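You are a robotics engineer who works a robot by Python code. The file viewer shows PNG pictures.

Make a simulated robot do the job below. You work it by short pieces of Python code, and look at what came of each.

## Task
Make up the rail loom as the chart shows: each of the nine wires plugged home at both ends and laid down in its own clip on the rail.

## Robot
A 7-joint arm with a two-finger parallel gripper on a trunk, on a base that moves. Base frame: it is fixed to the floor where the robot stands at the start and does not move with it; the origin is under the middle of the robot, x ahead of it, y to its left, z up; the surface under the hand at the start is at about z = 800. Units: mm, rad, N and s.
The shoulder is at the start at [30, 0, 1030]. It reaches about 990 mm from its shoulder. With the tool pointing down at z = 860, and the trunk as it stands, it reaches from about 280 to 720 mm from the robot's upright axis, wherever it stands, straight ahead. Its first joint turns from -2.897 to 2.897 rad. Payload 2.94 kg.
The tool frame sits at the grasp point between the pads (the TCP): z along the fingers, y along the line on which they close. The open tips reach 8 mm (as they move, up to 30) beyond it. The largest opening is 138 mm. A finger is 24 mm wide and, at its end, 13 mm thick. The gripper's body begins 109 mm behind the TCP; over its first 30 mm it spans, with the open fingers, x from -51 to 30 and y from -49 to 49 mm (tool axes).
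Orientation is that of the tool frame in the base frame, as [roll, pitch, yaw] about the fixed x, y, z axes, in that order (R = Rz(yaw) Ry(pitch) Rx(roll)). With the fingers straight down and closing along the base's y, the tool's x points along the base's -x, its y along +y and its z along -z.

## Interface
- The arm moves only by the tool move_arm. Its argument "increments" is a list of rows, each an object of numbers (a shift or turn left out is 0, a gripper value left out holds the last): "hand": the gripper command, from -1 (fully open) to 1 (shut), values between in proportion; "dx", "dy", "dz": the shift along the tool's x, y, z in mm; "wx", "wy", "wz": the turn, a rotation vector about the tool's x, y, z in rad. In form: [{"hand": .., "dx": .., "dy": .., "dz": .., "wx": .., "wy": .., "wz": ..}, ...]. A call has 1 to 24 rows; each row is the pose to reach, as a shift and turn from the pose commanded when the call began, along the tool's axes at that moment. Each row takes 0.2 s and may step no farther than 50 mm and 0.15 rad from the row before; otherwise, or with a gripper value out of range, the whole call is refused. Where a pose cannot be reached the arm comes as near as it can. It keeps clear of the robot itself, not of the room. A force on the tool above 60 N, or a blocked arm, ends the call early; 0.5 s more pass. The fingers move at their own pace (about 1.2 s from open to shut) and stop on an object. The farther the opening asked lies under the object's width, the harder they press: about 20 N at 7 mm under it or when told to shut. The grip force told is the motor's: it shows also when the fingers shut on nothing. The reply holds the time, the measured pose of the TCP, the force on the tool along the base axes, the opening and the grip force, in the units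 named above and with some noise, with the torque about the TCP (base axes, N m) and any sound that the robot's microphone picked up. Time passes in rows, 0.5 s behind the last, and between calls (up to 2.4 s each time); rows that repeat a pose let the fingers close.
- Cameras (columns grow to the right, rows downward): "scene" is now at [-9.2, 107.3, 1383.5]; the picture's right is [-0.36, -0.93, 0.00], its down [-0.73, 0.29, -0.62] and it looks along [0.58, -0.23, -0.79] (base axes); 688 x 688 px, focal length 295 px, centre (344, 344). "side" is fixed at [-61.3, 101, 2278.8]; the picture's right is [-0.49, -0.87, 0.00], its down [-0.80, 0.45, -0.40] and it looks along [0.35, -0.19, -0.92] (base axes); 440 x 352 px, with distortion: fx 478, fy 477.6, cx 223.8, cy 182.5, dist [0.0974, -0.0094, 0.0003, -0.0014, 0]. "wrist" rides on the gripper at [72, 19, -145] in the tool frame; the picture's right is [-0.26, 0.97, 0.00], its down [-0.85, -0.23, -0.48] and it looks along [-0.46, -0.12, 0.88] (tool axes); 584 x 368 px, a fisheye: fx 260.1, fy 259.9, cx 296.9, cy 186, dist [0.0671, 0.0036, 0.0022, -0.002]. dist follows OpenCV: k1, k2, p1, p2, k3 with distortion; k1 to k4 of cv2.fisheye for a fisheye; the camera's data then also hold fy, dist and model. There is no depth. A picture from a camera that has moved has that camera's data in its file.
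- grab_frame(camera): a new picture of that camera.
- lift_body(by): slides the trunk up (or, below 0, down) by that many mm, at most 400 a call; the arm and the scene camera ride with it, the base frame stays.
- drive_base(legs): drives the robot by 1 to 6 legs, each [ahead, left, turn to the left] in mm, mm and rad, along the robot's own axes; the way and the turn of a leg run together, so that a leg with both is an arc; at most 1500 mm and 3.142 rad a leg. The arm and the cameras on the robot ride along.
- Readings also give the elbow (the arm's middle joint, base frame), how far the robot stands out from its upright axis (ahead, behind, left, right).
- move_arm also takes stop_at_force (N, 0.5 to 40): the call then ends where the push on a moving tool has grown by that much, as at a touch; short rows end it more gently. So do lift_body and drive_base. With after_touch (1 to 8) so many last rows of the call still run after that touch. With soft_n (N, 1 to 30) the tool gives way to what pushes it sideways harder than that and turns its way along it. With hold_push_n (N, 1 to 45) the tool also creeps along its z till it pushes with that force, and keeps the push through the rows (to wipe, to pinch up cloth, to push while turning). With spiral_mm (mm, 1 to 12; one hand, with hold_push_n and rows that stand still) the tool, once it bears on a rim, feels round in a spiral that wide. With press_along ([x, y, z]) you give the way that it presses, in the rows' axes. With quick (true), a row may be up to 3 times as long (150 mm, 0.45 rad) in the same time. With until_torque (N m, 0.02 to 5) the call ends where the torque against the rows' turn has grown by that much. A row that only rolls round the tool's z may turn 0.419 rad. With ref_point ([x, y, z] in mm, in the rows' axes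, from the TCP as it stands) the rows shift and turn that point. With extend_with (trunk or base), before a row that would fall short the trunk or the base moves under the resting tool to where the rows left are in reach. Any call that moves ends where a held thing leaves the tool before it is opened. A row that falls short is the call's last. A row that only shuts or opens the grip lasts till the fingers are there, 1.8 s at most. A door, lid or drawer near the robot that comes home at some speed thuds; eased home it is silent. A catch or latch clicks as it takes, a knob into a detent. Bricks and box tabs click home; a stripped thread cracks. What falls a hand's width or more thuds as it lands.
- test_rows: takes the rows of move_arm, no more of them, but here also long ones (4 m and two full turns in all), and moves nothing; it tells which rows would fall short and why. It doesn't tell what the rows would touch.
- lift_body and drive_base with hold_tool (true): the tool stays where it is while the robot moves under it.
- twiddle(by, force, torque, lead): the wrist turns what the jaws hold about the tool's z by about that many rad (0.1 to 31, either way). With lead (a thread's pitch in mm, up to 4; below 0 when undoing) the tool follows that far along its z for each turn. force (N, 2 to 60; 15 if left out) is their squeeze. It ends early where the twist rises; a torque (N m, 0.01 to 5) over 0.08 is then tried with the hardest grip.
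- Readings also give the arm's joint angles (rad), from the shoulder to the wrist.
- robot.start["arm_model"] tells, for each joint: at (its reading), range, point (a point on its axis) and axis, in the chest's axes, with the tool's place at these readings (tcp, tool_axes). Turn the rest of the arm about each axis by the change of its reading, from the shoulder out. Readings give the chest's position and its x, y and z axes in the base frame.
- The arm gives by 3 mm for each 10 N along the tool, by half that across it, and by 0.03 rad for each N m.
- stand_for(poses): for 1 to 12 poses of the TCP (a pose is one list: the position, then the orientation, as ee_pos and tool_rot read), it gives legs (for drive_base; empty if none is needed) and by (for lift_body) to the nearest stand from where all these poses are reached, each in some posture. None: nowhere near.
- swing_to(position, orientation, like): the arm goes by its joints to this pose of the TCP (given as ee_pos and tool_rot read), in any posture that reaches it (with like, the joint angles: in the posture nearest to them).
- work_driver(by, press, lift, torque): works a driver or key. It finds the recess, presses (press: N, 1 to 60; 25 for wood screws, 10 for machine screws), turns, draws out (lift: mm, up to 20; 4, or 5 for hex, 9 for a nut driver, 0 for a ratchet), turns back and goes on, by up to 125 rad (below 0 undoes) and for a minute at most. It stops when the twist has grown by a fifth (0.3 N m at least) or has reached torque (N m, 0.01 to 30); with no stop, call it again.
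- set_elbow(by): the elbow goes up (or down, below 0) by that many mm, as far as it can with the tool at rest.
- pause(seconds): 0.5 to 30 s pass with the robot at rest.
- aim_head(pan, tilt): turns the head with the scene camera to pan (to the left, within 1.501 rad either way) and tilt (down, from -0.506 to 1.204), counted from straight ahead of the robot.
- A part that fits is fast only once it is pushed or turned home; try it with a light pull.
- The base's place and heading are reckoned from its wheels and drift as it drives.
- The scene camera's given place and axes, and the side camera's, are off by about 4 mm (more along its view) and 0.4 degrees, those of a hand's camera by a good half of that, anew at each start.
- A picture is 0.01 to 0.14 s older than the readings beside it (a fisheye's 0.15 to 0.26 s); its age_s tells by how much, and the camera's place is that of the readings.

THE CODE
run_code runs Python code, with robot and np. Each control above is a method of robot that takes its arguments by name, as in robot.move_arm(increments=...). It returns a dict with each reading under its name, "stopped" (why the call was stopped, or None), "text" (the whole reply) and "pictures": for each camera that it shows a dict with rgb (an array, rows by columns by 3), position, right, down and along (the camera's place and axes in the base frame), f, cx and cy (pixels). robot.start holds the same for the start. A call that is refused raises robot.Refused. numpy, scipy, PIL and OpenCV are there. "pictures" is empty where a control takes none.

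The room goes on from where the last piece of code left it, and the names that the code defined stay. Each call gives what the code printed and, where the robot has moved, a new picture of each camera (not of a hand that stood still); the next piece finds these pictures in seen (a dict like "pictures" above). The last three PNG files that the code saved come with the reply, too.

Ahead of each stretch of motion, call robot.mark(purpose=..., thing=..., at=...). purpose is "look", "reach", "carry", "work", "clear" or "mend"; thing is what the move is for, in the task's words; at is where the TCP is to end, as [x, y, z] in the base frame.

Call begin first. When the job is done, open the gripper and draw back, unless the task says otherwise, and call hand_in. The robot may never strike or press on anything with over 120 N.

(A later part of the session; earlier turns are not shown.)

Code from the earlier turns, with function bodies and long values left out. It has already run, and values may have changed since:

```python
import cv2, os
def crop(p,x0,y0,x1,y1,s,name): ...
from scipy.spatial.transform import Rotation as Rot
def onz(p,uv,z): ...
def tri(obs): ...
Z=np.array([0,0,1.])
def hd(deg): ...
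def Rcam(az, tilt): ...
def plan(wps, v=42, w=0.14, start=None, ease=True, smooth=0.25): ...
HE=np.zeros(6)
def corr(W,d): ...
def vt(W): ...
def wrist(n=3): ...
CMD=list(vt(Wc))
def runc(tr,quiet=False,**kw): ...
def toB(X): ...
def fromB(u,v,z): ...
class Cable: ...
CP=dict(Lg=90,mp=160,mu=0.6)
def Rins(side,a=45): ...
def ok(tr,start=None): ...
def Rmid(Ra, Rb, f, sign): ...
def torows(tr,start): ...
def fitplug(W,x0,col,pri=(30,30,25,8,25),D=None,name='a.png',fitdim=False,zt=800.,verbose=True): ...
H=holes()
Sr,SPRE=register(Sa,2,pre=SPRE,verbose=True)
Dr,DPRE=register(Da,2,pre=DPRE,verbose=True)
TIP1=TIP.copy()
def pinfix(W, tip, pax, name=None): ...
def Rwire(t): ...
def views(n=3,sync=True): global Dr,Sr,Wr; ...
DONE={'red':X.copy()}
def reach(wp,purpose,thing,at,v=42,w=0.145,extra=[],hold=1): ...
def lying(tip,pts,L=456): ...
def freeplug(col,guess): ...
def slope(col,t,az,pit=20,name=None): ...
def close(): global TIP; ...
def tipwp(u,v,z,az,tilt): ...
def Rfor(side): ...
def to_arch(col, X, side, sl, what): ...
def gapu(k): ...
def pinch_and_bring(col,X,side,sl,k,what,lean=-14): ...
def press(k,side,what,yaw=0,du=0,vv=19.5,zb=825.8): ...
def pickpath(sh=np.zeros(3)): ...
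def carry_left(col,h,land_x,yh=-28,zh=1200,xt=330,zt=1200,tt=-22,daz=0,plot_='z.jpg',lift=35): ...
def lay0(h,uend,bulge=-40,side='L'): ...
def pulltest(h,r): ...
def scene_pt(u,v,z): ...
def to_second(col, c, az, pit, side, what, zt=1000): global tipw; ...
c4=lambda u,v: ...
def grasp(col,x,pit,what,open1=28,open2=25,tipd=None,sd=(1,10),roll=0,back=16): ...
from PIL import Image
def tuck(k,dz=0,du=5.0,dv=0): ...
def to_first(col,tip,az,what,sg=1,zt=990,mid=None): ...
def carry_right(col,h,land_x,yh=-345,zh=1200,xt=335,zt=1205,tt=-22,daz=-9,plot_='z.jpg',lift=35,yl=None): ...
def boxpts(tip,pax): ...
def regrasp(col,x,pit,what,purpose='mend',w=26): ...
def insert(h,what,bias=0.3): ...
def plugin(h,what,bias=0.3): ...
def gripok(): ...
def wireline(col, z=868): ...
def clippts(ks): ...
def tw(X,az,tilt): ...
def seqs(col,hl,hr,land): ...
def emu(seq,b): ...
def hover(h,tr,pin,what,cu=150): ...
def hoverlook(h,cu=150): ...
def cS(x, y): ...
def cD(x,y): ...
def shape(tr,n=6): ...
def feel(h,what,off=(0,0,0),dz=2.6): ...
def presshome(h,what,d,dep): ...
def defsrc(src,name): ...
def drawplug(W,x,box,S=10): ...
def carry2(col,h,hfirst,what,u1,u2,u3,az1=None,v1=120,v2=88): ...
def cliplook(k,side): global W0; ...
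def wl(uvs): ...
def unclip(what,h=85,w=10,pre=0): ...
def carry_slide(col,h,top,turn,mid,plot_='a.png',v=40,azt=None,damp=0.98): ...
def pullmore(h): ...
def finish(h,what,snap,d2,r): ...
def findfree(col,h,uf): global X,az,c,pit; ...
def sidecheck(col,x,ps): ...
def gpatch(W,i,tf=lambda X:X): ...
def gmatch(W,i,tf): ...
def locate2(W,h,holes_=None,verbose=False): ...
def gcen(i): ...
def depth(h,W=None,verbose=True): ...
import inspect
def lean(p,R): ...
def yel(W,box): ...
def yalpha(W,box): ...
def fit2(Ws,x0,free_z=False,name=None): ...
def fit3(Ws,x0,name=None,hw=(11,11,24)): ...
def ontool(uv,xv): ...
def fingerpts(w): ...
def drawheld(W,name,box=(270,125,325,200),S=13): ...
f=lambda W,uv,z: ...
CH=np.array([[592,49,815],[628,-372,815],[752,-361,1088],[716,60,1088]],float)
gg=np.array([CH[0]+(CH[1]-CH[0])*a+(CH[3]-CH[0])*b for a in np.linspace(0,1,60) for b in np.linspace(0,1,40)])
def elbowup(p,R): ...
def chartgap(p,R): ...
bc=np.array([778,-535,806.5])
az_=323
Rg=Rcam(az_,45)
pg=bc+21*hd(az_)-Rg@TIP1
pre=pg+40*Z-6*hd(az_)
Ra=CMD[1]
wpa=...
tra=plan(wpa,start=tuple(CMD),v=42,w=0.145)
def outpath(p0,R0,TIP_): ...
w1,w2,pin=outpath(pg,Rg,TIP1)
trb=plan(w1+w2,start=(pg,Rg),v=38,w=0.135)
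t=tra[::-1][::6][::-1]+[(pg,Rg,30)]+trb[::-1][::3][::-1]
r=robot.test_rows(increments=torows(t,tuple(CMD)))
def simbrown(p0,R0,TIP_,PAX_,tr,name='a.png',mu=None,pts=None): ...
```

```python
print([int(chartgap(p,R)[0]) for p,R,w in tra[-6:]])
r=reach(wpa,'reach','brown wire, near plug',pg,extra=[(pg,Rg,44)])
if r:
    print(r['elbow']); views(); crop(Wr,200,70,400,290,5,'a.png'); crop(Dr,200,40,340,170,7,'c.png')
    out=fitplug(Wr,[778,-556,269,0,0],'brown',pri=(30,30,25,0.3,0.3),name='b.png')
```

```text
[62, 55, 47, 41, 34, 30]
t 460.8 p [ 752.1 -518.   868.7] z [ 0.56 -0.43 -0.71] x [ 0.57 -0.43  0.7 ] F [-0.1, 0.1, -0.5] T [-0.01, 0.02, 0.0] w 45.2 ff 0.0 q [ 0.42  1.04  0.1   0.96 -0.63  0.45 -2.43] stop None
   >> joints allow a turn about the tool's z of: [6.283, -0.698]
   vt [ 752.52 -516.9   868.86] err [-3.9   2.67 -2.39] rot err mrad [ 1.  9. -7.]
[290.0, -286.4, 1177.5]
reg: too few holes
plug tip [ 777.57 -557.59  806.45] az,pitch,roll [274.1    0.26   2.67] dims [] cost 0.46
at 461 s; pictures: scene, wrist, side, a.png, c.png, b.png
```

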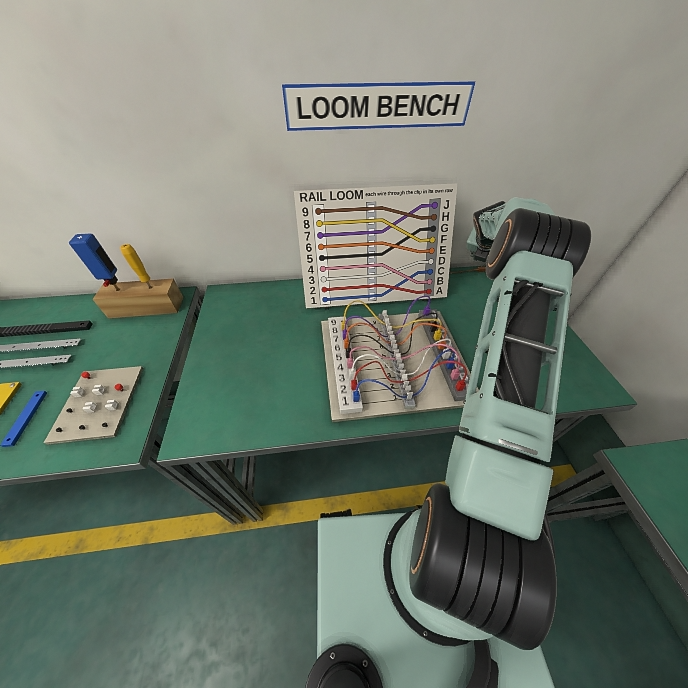

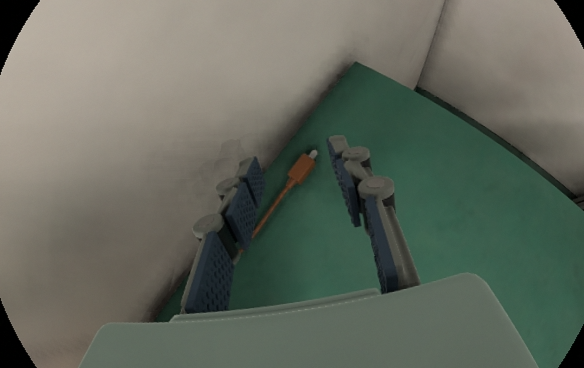

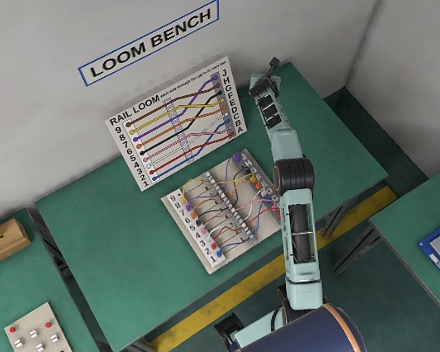

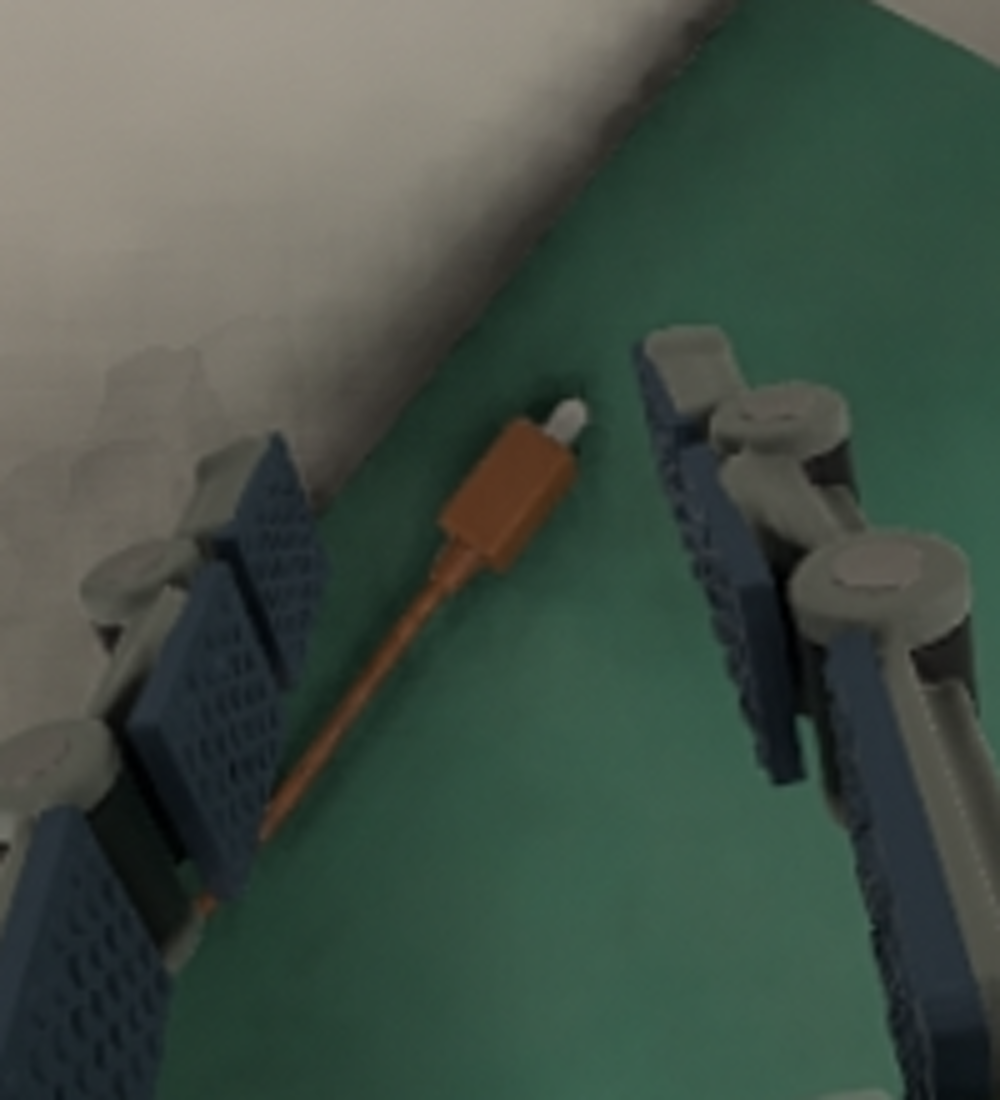

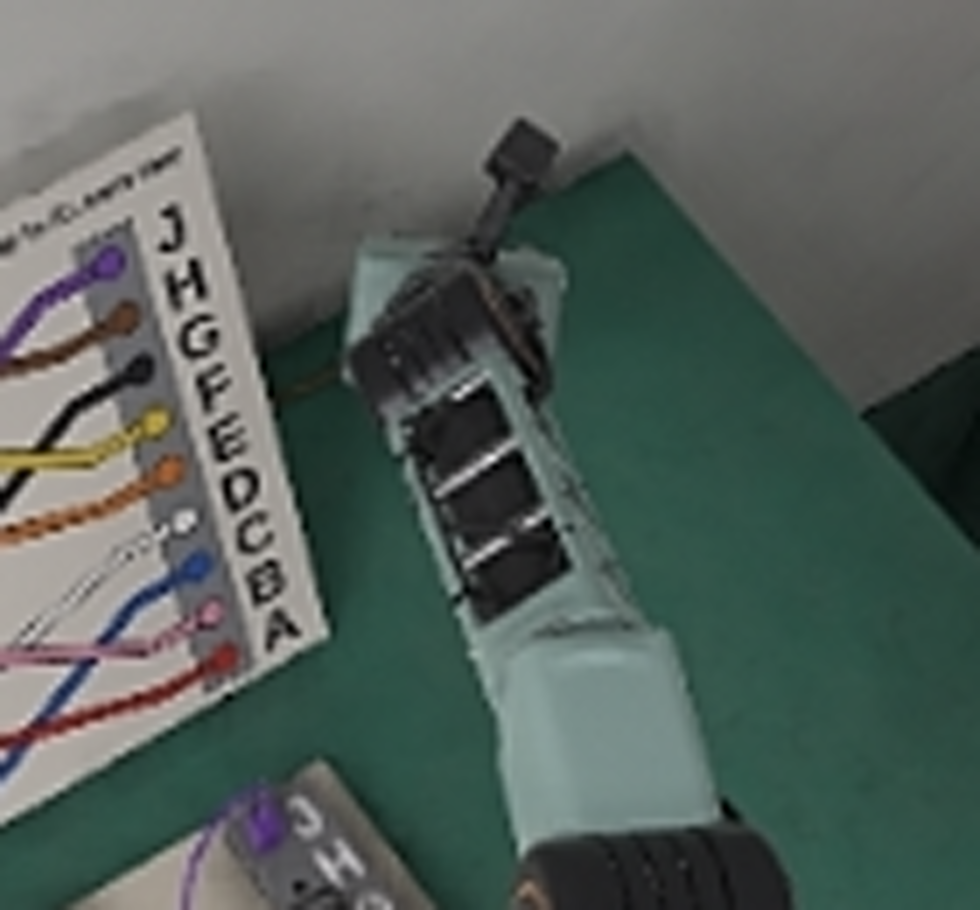

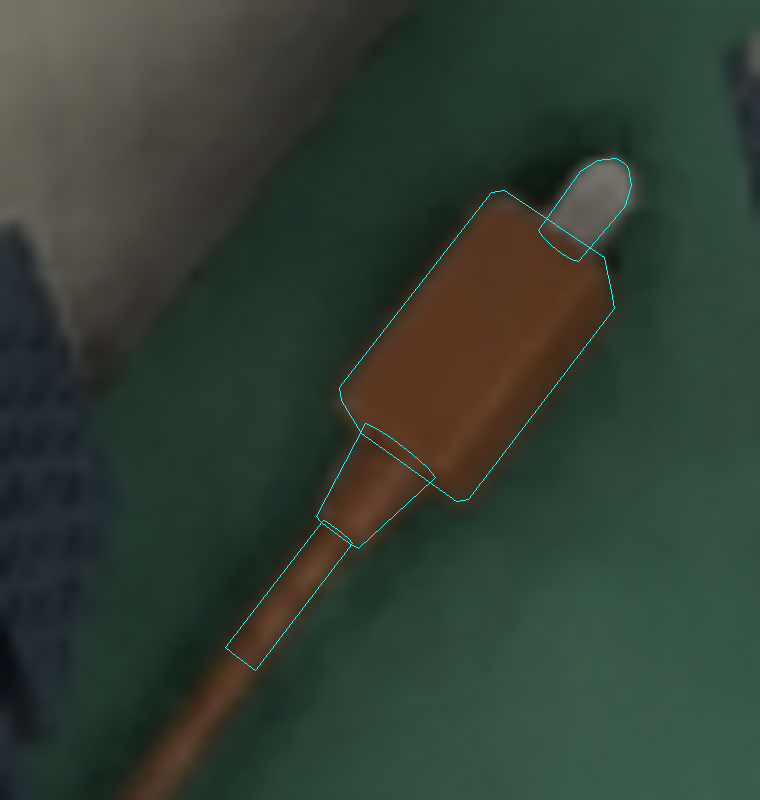

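```python
crop(Sr,270,70,490,140,5,'a.png'); crop(Dr,70,0,230,100,7,'b.png')
def boxgap(p,R):
    P=np.array([[x,y,z] for x in np.linspace(-51,32,5) for y in (-52,) for z in np.linspace(-109,-200,8)]+[[45*np.cos(a),-55,-272+45*np.sin(a)] for a in np.linspace(0,6.28,12)]); Q=p+P@R.T
    return np.linalg.norm(gg[:,None]-Q[None],axis=2).min()
t0,R0,x0=out; bc=t0+R0@[-21,0,0]; print(bc)
for a in (310,314,318,323):
    Rg=Rcam(a,45); pg=bc+21*hd(a)-Rg@TIP1; print(a,boxgap(pg,Rg).round(),np.round(chartgap(pg,Rg)))
```

```text
[ 776.07 -536.64  806.55]
310 6.0 [ -1. 686.]
314 4.0 [ 11. 678.]
318 10.0 [ 19. 672.]
323 22.0 [ 29. 667.]
at 461 s; pictures: a.png, b.png
```

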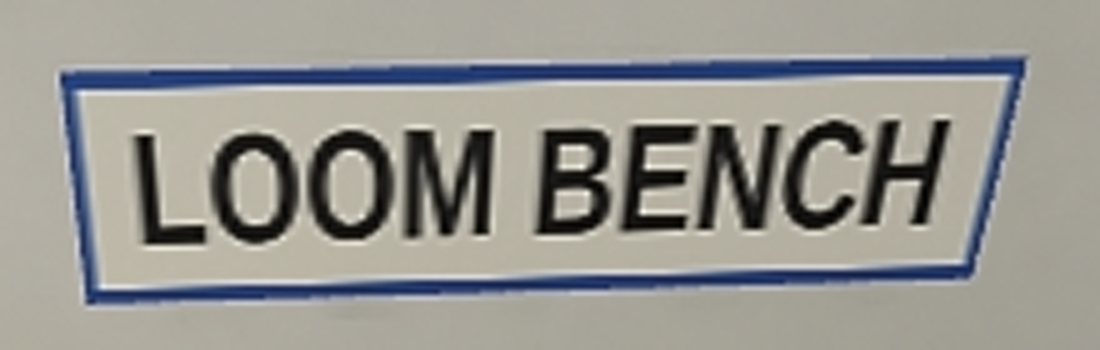

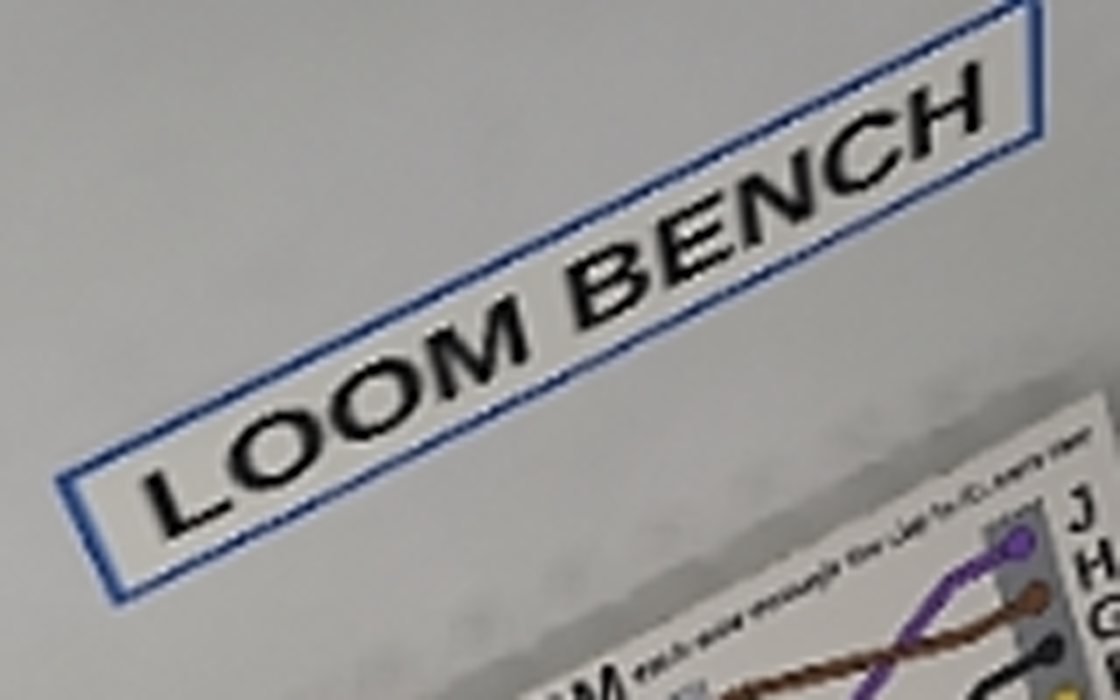

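```python
s_=lambda a,b:np.array([270+a/5-.4,70+b/5-.4]); d_=lambda a,b:np.array([70+a/7-.43,b/7-.43])
for a,b in (((60,72),(55,478)),((87,304),(117,605)),((972,277),(1043,137))): print(tri([(Sr,s_(*a)),(Dr,d_(*b))]))
print(onz(Wr,np.array([416.,89.]),0.))
```

```text
(array([ 771.32,   59.69, 1277.22]), [array([ 0.2, -0. ]), array([-0.1,  0. ])])
(array([ 772.73,   59.32, 1197.3 ]), [array([ 0.4, -0.1]), array([-0.2,  0.1])])
(array([ 799.31, -358.33, 1198.73]), [array([ 0.2, -0. ]), array([-0.1,  0. ])])
[  897.7  -1294.67     0.  ]
at 461 s; pictures: none, as the robot has not moved
```

```python
E=np.array([onz(Wr,np.array([200+a/5-.4,70+b/5-.4]),800.) for a,b in ((325,505),(450,352),(600,172),(738,3))]+[onz(Wr,np.array([355.5,62.5]),800.)]); print(E.round(1))
k_,x_=np.polyfit(E[:,1],E[:,0],1); print(k_,x_+k_*-515)
wallx=lambda y:x_+k_*y
def wallgap(p,R,w,tip=None):
    P=[[x,s*(w/2+13),29.5] for x in (-12,12) for s in (-1,1)]+[[x,s*(w/2+21),z] for x in (-13,13) for s in (-1,1) for z in (-7,-47)]+[[x,y,-109] for x in (-51,32) for y in (-52,52)]+[[92,19+s,-145+t] for s in (-20,20) for t in (-20,20)]
    if tip is not None: P.append(list(tip))
    Q=p+np.array(P,float)@R.T; return (wallx(Q[:,1])-Q[:,0]).min()
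print('now',wallgap(*CMD,45))
Rg=Rcam(323,45)
for al,ac,w in ((0,1.5,40),(0,0.5,38),(-1,0,38),(0,0,37)):
    pg=bc+(21+al)*hd(323)+ac*hd(53)-Rg@TIP1; print(al,ac,w,pg.round(1),wallgap(pg,Rg,w).round(1),boxgap(pg,Rg).round())
```

```text
[[ 804.4 -513.9  800. ]
 [ 806.5 -551.7  800. ]
 [ 809.2 -599.9  800. ]
 [ 813.2 -650.7  800. ]
 [ 812.5 -664.8  800. ]]
-0.05812003070502816 804.4387281986724
now 7.5578604338309106
0 1.5 40 [ 760.2 -523.6  831.3] 1.0 21.0
0 0.5 38 [ 759.6 -524.4  831.3] 2.3 22.0
-1 0 38 [ 758.5 -524.2  831.3] 3.3 22.0
0 0 37 [ 759.3 -524.8  831.3] 2.9 22.0
at 461 s; pictures: none, as the robot has not moved
```

```python
pg=bc+20*hd(323)+0.5*hd(53)-Rg@TIP1
robot.mark(purpose='reach',thing='brown wire, near plug',at=pg.round().tolist())
tr=plan([(pg+15*Z-2*hd(323),Rg,38)],start=tuple(CMD),v=5,w=0.1,ease=False); r=runc(tr+[tr[-1]],stop_at_force=3)
views(); t1,R1,x1=fitplug(Wr,x0,'brown',pri=(30,30,25,0.3,0.3),name=None); p,R=vt(Wr); bc=t1+R1@[-21,0,0]
ap=p+R@[-12,-0.6,29.5]; print('apex rel. plug centre: along',(ap-bc)@hd(323),'across',(ap-bc)@hd(53),'z',ap[2],'wall',wallgap(p,R,38)); crop(Wr,220,90,380,250,6,'a.png')
```

```text
t 462.3 p [ 757.4 -524.   844.6] z [ 0.57 -0.43 -0.7 ] x [ 0.55 -0.43  0.71] F [0.0, -0.2, 0.8] T [0.02, -0.04, 0.01] w 38.1 ff 0.1 q [ 0.42  1.1   0.08  0.93 -0.64  0.4  -2.4 ] stop None
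   >> joints allow a turn about the tool's z of: [6.283, -0.698]
   vt [ 758.46 -522.86  845.7 ] err [ 1.27 -0.24 -0.59] rot err mrad [  2. -11.  -7.]
reg: too few holes
plug tip [ 778.4  -557.55  806.48] az,pitch,roll [274.19   0.66   3.77] dims [] cost 0.59
apex rel. plug centre: along -10.148401783802079 across -1.0323015424963966 z 816.5882884478784 wall 3.9980276619576216
at 462 s; pictures: scene, wrist, side, a.png
```

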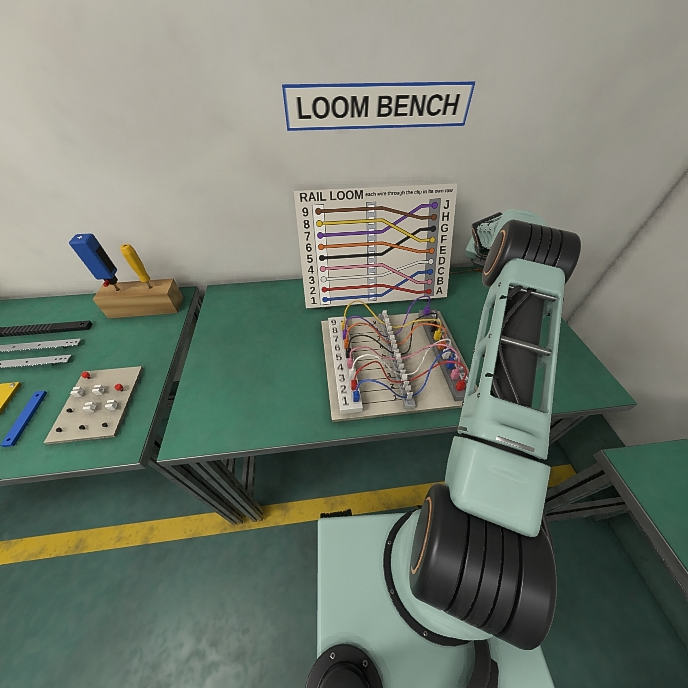

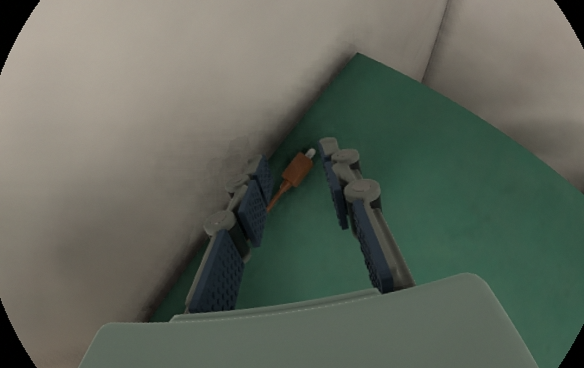

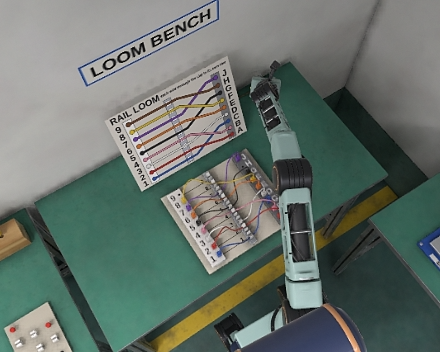

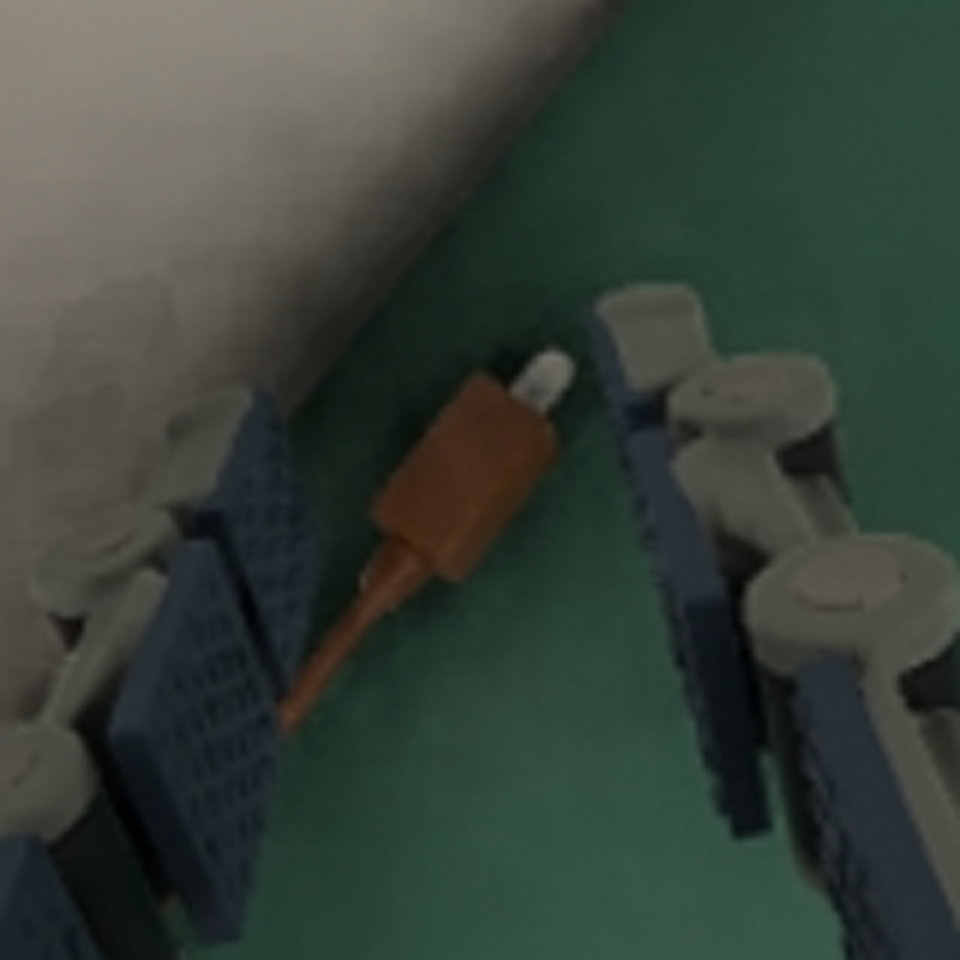

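```python
p1=CMD[0]+2.4*hd(323)+1.0*hd(53)-14.2*Z
tr=[(CMD[0]+(p1-CMD[0])*f,Rg,38) for f in (0.35,0.65,0.85,1,1)]; r=runc(tr,stop_at_force=3)
if not r['stopped']:
    robot.mark(purpose='work',thing='brown wire, turn the near plug between the fingers',at=p1.round().tolist())
    r=runc([(p1+f*hd(323),Rg,w) for f,w in ((0,32),(0.3,27),(0.6,22),(1,17.5),(1,17.5))])
views(); crop(Wr,240,100,360,220,8,'a.png')
```

```text
t 463.6 p [ 761.5 -524.7  831.2] z [ 0.57 -0.42 -0.71] x [ 0.57 -0.43  0.71] F [-0.4, 0.6, 0.6] T [0.02, 0.0, 0.01] w 38.1 ff 0.1 q [ 0.43  1.13  0.09  0.9  -0.64  0.4  -2.42] stop None
   >> joints allow a turn about the tool's z of: [6.283, -0.698]
   vt [ 761.46 -521.91  833.1 ] err [1.21 3.05 1.44] rot err mrad [ 3. -2. -1.]
t 466.1 p [ 760.6 -525.3  828.6] z [ 0.57 -0.42 -0.71] x [ 0.56 -0.43  0.71] F [-0.6, 0.7, 0.2] T [0.0, 0.0, -0.02] w 19.8 ff 0.1 q [ 0.43  1.13  0.09  0.91 -0.64  0.4  -2.41] stop None
   >> joints allow a turn about the tool's z of: [6.283, -0.698]
   vt [ 760.25 -523.35  829.19] err [-0.8   2.22 -2.48] rot err mrad [ 4. -3.  0.]
reg: too few holes
at 466 s; pictures: scene, wrist, side, a.png
```

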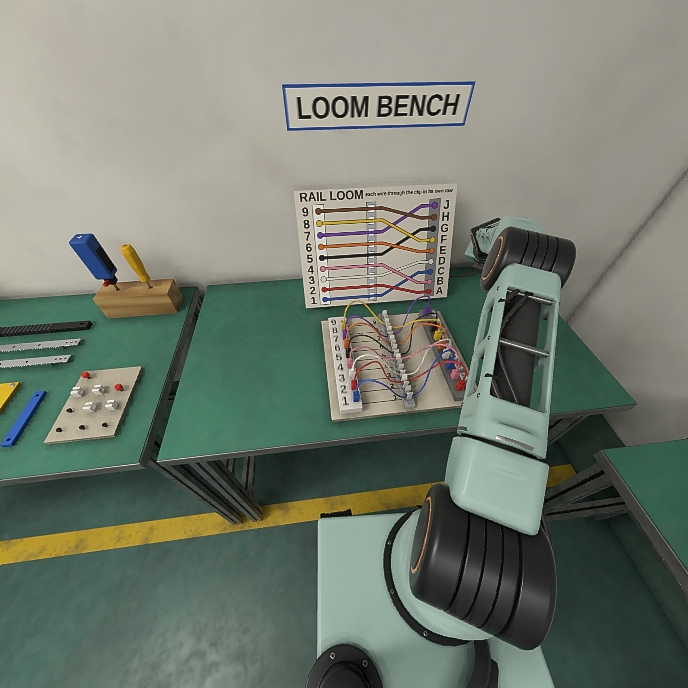

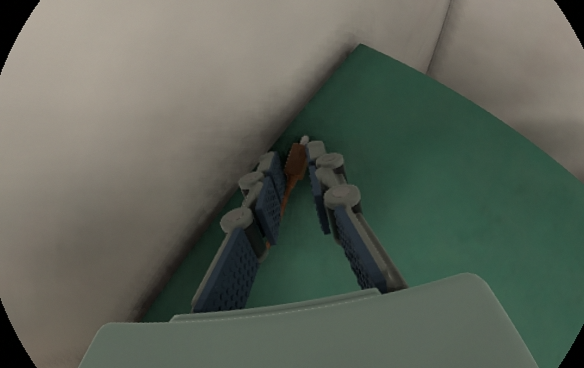

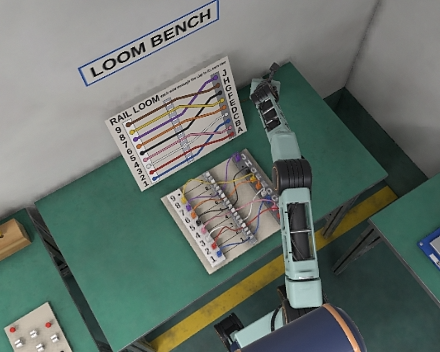

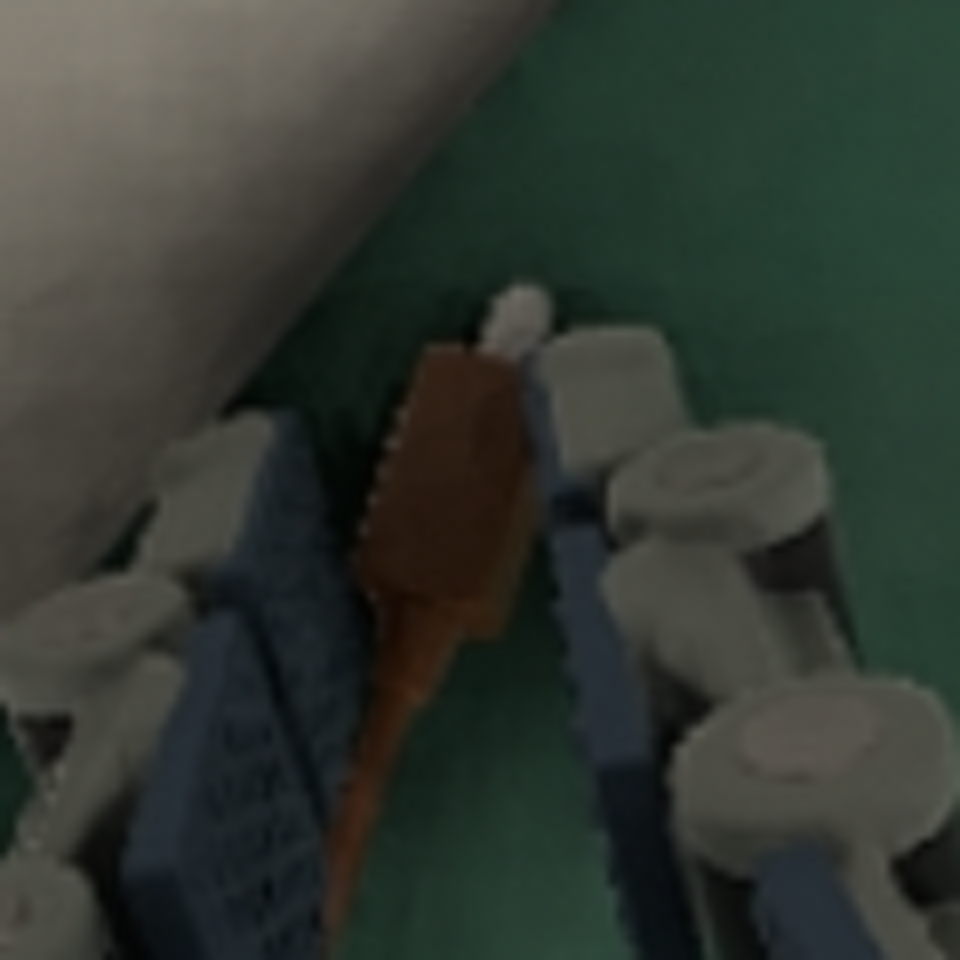

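```python
W=corr(wrist(8),HE); p,R=vt(W); best=[]
for ro in (0,-15,15):
    t1,R1,x1=fitplug(W,[787,-556,298,0,ro],'brown',pri=(30,30,25,3,12),name='b.png' if ro==0 else None); print('tip in tool',R.T@(t1-p),'centre along',((t1-21*R1[:,0])-(p+R@[-12,-0.6,29.5]))@hd(323))
```

```text
plug tip [ 785.93 -557.88  807.04] az,pitch,roll [295.96   1.58  13.13] dims [] cost 0.83
tip in tool [13.25 10.68 44.71] centre along 9.955240677434787
plug tip [ 785.9  -557.9   807.08] az,pitch,roll [295.88   1.39  13.14] dims [] cost 0.83
tip in tool [13.26 10.71 44.67] centre along 9.953292974216605
plug tip [ 785.9  -557.92  807.07] az,pitch,roll [295.88   1.47  13.22] dims [] cost 0.83
tip in tool [13.26 10.73 44.69] centre along 9.965118934538104
at 466 s; pictures: b.png
```

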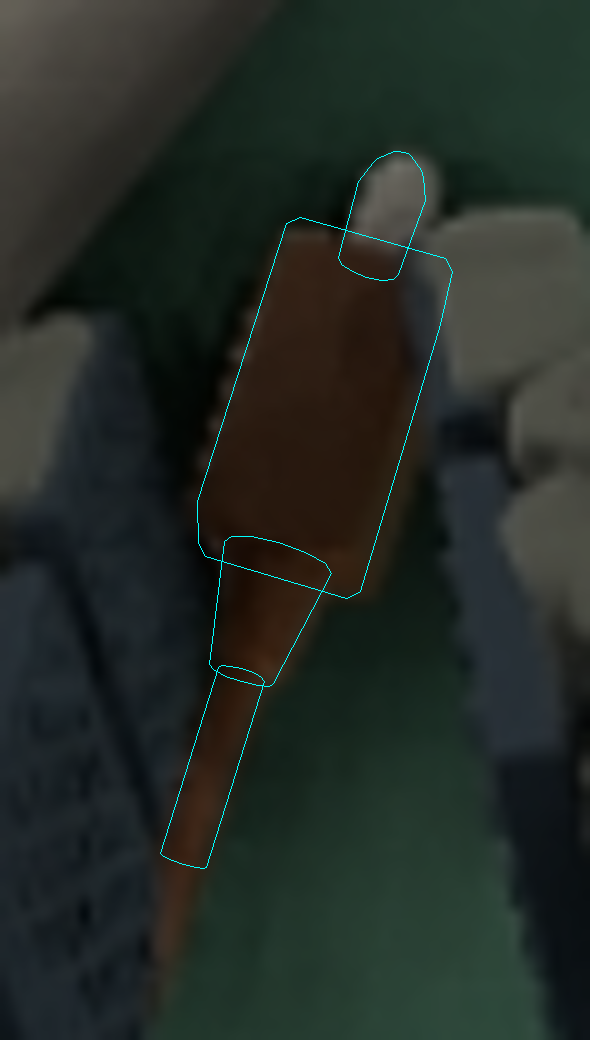

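```python
p2=CMD[0]+1.2*hd(323)+0.5*Z
r=runc([(p2,CMD[1],14),(p2,CMD[1],11),(p2,CMD[1],0),(p2,CMD[1],0)])
Wt=corr(wrist(8),HE); CMD[0],CMD[1]=vt(Wt); p,R=vt(Wt); crop(Wt,240,100,360,220,8,'b.png')
t1=p+R@TIP1; t1[2]=806.5; TIP=R.T@(t1-p); PAX=R.T@hd(323); PAX[1]=0; PAX/=np.linalg.norm(PAX); TIP[1]=-0.6; print(TIP,PAX); drawheld(Wt,'a.png')
```

```text
t 467.4 p [ 761.2 -527.9  831. ] z [ 0.57 -0.42 -0.71] x [ 0.56 -0.43  0.71] F [-0.2, 0.4, 0.1] T [0.04, 0.01, -0.01] w 13.0 ff 17.8 q [ 0.43  1.14  0.1   0.89 -0.64  0.41 -2.42] stop None
   >> mean force: [0.27, 0.12, 0.01]
   >> joints allow a turn about the tool's z of: [6.283, -0.698]
   vt [ 762.68 -523.72  831.25] err [2.19 1.81 1.4 ] rot err mrad [ 2. -7. -3.]
[11.71 -0.6  47.01] [0.71 0.   0.71]
at 467 s; pictures: scene, wrist, side, b.png, a.png
```

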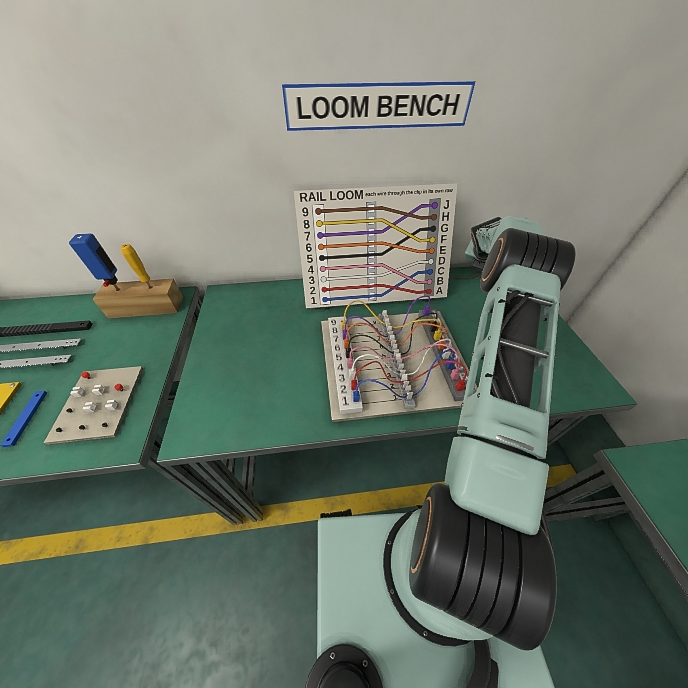

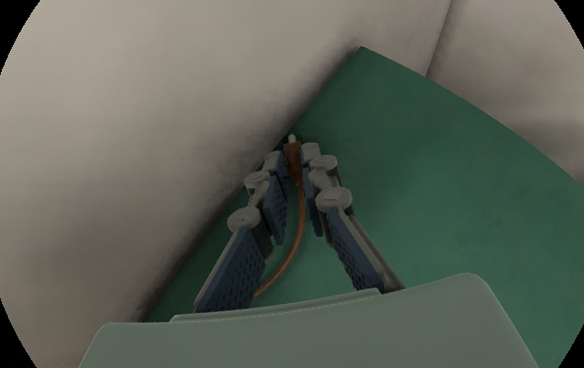

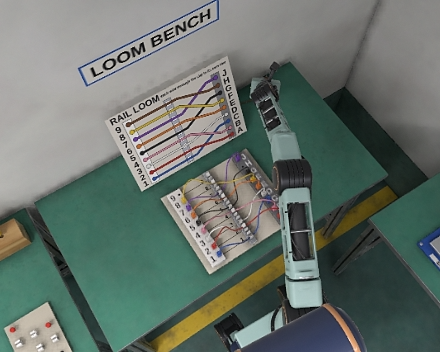

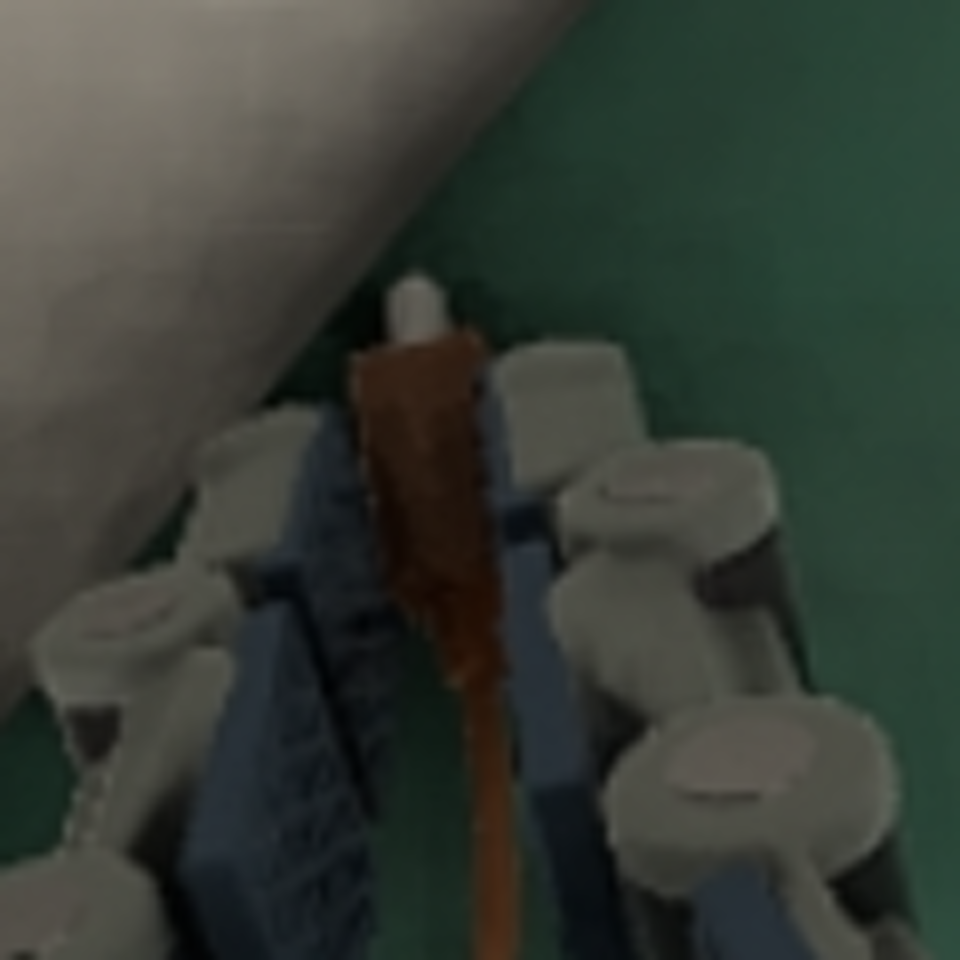

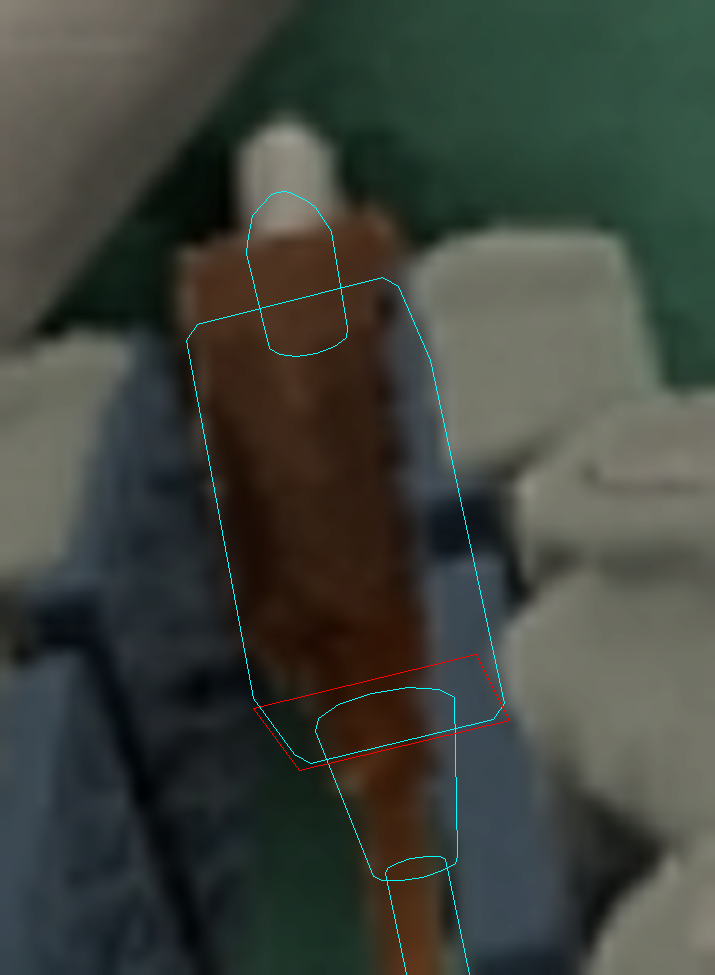

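```python
TIP=TIP+4.6*PAX; T0=TIP.copy(); TIP=pinfix(Wt,TIP,PAX); print(T0,TIP,TIP@PAX,(CMD[0]+CMD[1]@TIP))
Wb=dict(Wt); Wb['rgb']=np.clip(Wt['rgb'].astype(float)*1.6,0,255).astype(np.uint8); drawheld(Wb,'a.png')
print(np.array([onz(Wt,np.array(uv,float),803.) for uv in ((302,200),(301.5,220),(296,245),(283,268),(262,290))]).round())
```

```text
pin px shift along,across 6.0 -4.5 width px 2.8 -> [19.74 -3.79 51.22]
[14.96 -0.6  50.27] [19.74 -3.79 51.22] 50.20713570191317 [ 804.46 -552.19  809.21]
[[ 758. -520.  803.]
 [ 749. -509.  803.]
 [ 740. -493.  803.]
 [ 736. -475.  803.]
 [ 736. -453.  803.]]
at 467 s; pictures: a.png
```

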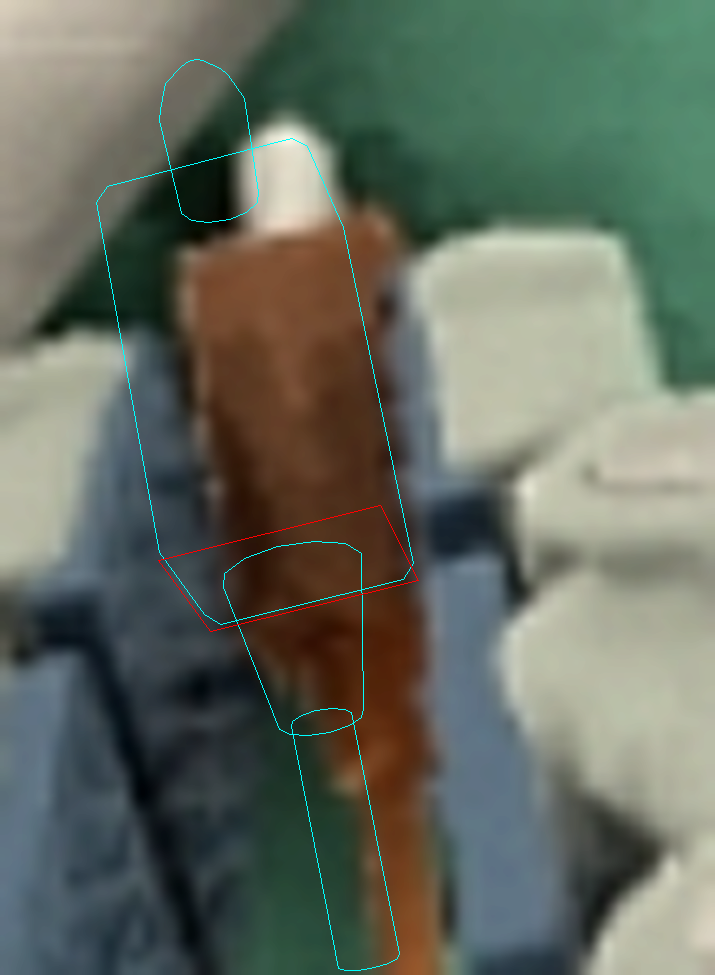

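```python
TIP=T0.copy(); drawheld(Wb,'a.png',box=(270,120,325,200))
```

```text
at 467 s; pictures: a.png
```

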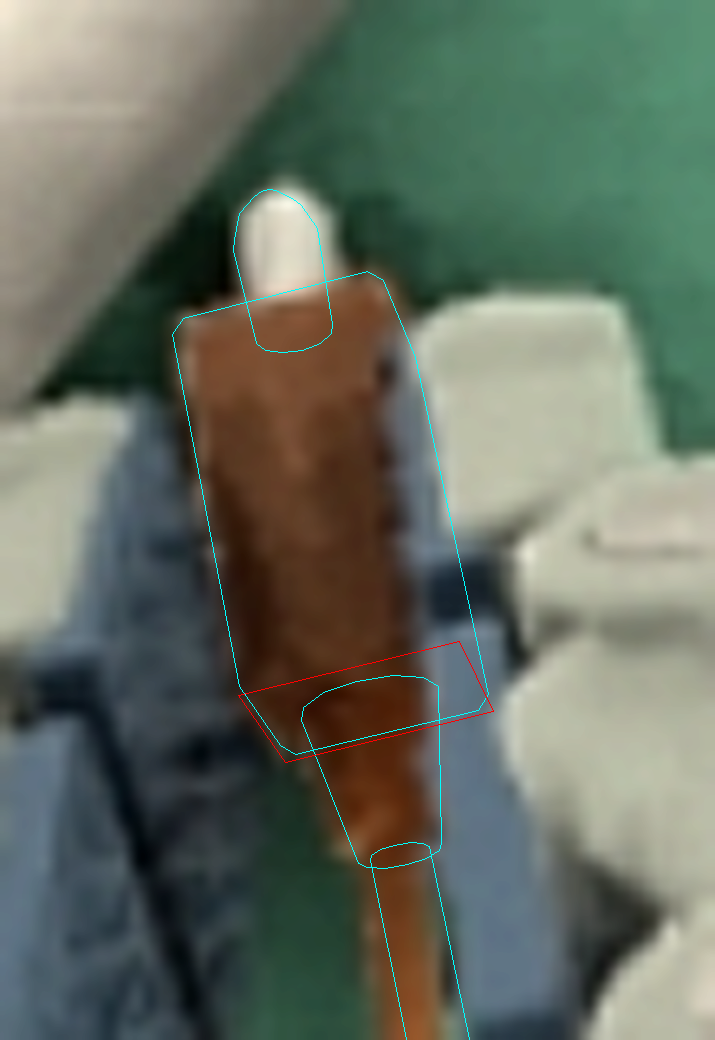

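```python
TIP=np.array([15.0,0.0,50.3])
Rr=lambda a,t,ro:Rcam(a,t)@Rot.from_rotvec([0,0,np.radians(ro)]).as_matrix()
p0,R0=CMD[0].copy(),CMD[1].copy()
def atwall(y,z,R,gap):
    p=np.array([760.,y,z]); p[0]+=wallgap(p,R,13,TIP)-gap; return (p,R)
w1=[atwall(-545,858,Rr(323,51,8),11),atwall(-595,915,Rr(322,66,48),11),atwall(-635,975,Rr(320,74,68),11),atwall(-660,1075,Rr(320,78,78),14)]
print([(a.round().tolist(),(b@PAX).round(2).tolist()) for a,b in w1])
def second(xk=505,xt=548,zk=1170):
    Rf=Rins('L'); pin=H[8]-Rf@TIP; K5=Rcam(172,-28); K3=w1[-1][1]
    return [(np.array([660,-615,1150.]),Rmid(K3,K5,0.45,1)),(np.array([xk,-490,zk]),K5),(np.array([xt,-335,zk-2]),Rcam(106,-29)),(np.array([548,-190,1095.]),Rcam(97,-37)),(pin+np.array([6,-8,88]),Rf),(pin+np.array([0,0,15]),Rf)],pin
w2,pin=second()
trb=plan(w1+w2,start=(p0,R0),v=38,w=0.135); print(len(trb),[(int(chartgap(p,R)[0]),int(chartgap(p,R)[1]),int(wallgap(p,R,13,TIP))) for p,R,w in trb[::2]]); print(ok(trb))
pts=[(p0+R0@(TIP-42*PAX))[:2],(749,-509),(740,-493),(736,-475),(738,-440),(752,-380),(761,-311),(760,-274),(753,-180),(749,-100),(745,-50)]
lg=simbrown(p0,R0,TIP,PAX,trb,'a.png',pts=pts); lg2=simbrown(p0,R0,TIP,PAX,trb,'b.png',mu=0.3,pts=pts)
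print([(i,trb[i][0].round().tolist(),int(lg[i+1][-1][1]),int(lg[i+1][-4][2])) for i in range(12)])
```

```text
[([759.0, -545.0, 858.0], [0.73, -0.67, 0.1]), ([761.0, -595.0, 915.0], [0.34, -0.93, 0.14]), ([764.0, -635.0, 975.0], [0.16, -0.99, 0.06]), ([764.0, -660.0, 1075.0], [0.11, -0.99, -0.0])]
47 [(36, 663, 9), (58, 651, 11), (71, 645, 13), (82, 642, 11), (104, 647, 10), (131, 657, 11), (160, 669, 13), (181, 676, 31), (208, 665, 75), (234, 655, 120), (237, 646, 173), (241, 632, 231), (244, 627, 266), (230, 617, 265), (211, 607, 251), (191, 614, 230), (176, 631, 207), (170, 645, 195), (152, 630, 191), (132, 624, 187), (115, 622, 187), (101, 626, 192), (80, 622, 198), (60, 614, 202)]
(True, 'every row is in reach')
 tip track [(750, -127, 6), (752, -141, 7), (752, -162, 7), (750, -181, 7), (749, -210, 7), (751, -259, 7), (756, -321, 5), (761, -373, 2), (762, -395, 1), (758, -416, 1), (746, -438, 1), (716, -463, 1), (671, -477, 1), (656, -479, 1), (656, -479, 1), (655, -479, 1), (655, -479, 1), (642, -471, 1), (623, -455, 1), (623, -455, 1), (620, -447, 1), (613, -419, 2), (608, -399, 4), (608, -398, 7), (608, -399, 7)]
 x at the post [761, 754, 747, 746, 746, 747, 749, 751, 753, 754, 754, 754]
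 end [ 298. -333.  806.] [(-50, np.float64(254.0)), (-115, np.float64(268.0)), (-230, np.float64(282.0))]
 tip track [(750, -127, 6), (753, -144, 7), (750, -165, 7), (747, -183, 7), (744, -213, 7), (746, -265, 7), (752, -327, 5), (758, -387, 3), (759, -397, 1), (755, -423, 1), (744, -442, 1), (712, -467, 1), (663, -479, 1), (648, -480, 1), (647, -480, 1), (647, -480, 1), (647, -480, 1), (634, -472, 1), (611, -452, 1), (611, -452, 1), (609, -445, 1), (602, -414, 2), (598, -393, 5), (598, -392, 7), (594, -401, 7)]
 x at the post [761, 743, 738, 737, 739, 741, 743, 745, 748, 749, 749, 749]
 end [ 287. -333.  806.] [(-50, np.float64(267.0)), (-115, np.float64(292.0)), (-230, np.float64(290.0))]
[(0, [761.0, -533.0, 843.0], -125, 805), (1, [759.0, -547.0, 861.0], -141, 805), (2, [759.0, -557.0, 872.0], -152, 805), (3, [760.0, -566.0, 882.0], -162, 805), (4, [760.0, -573.0, 890.0], -171, 805), (5, [760.0, -581.0, 898.0], -181, 805), (6, [761.0, -590.0, 909.0], -193, 805), (7, [762.0, -601.0, 923.0], -210, 805), (8, [763.0, -616.0, 942.0], -234, 805), (9, [764.0, -630.0, 964.0], -259, 805), (10, [764.0, -642.0, 996.0], -287, 806), (11, [764.0, -652.0, 1032.0], -321, 807)]
at 467 s; pictures: scene, wrist, side, a.png, b.png
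```

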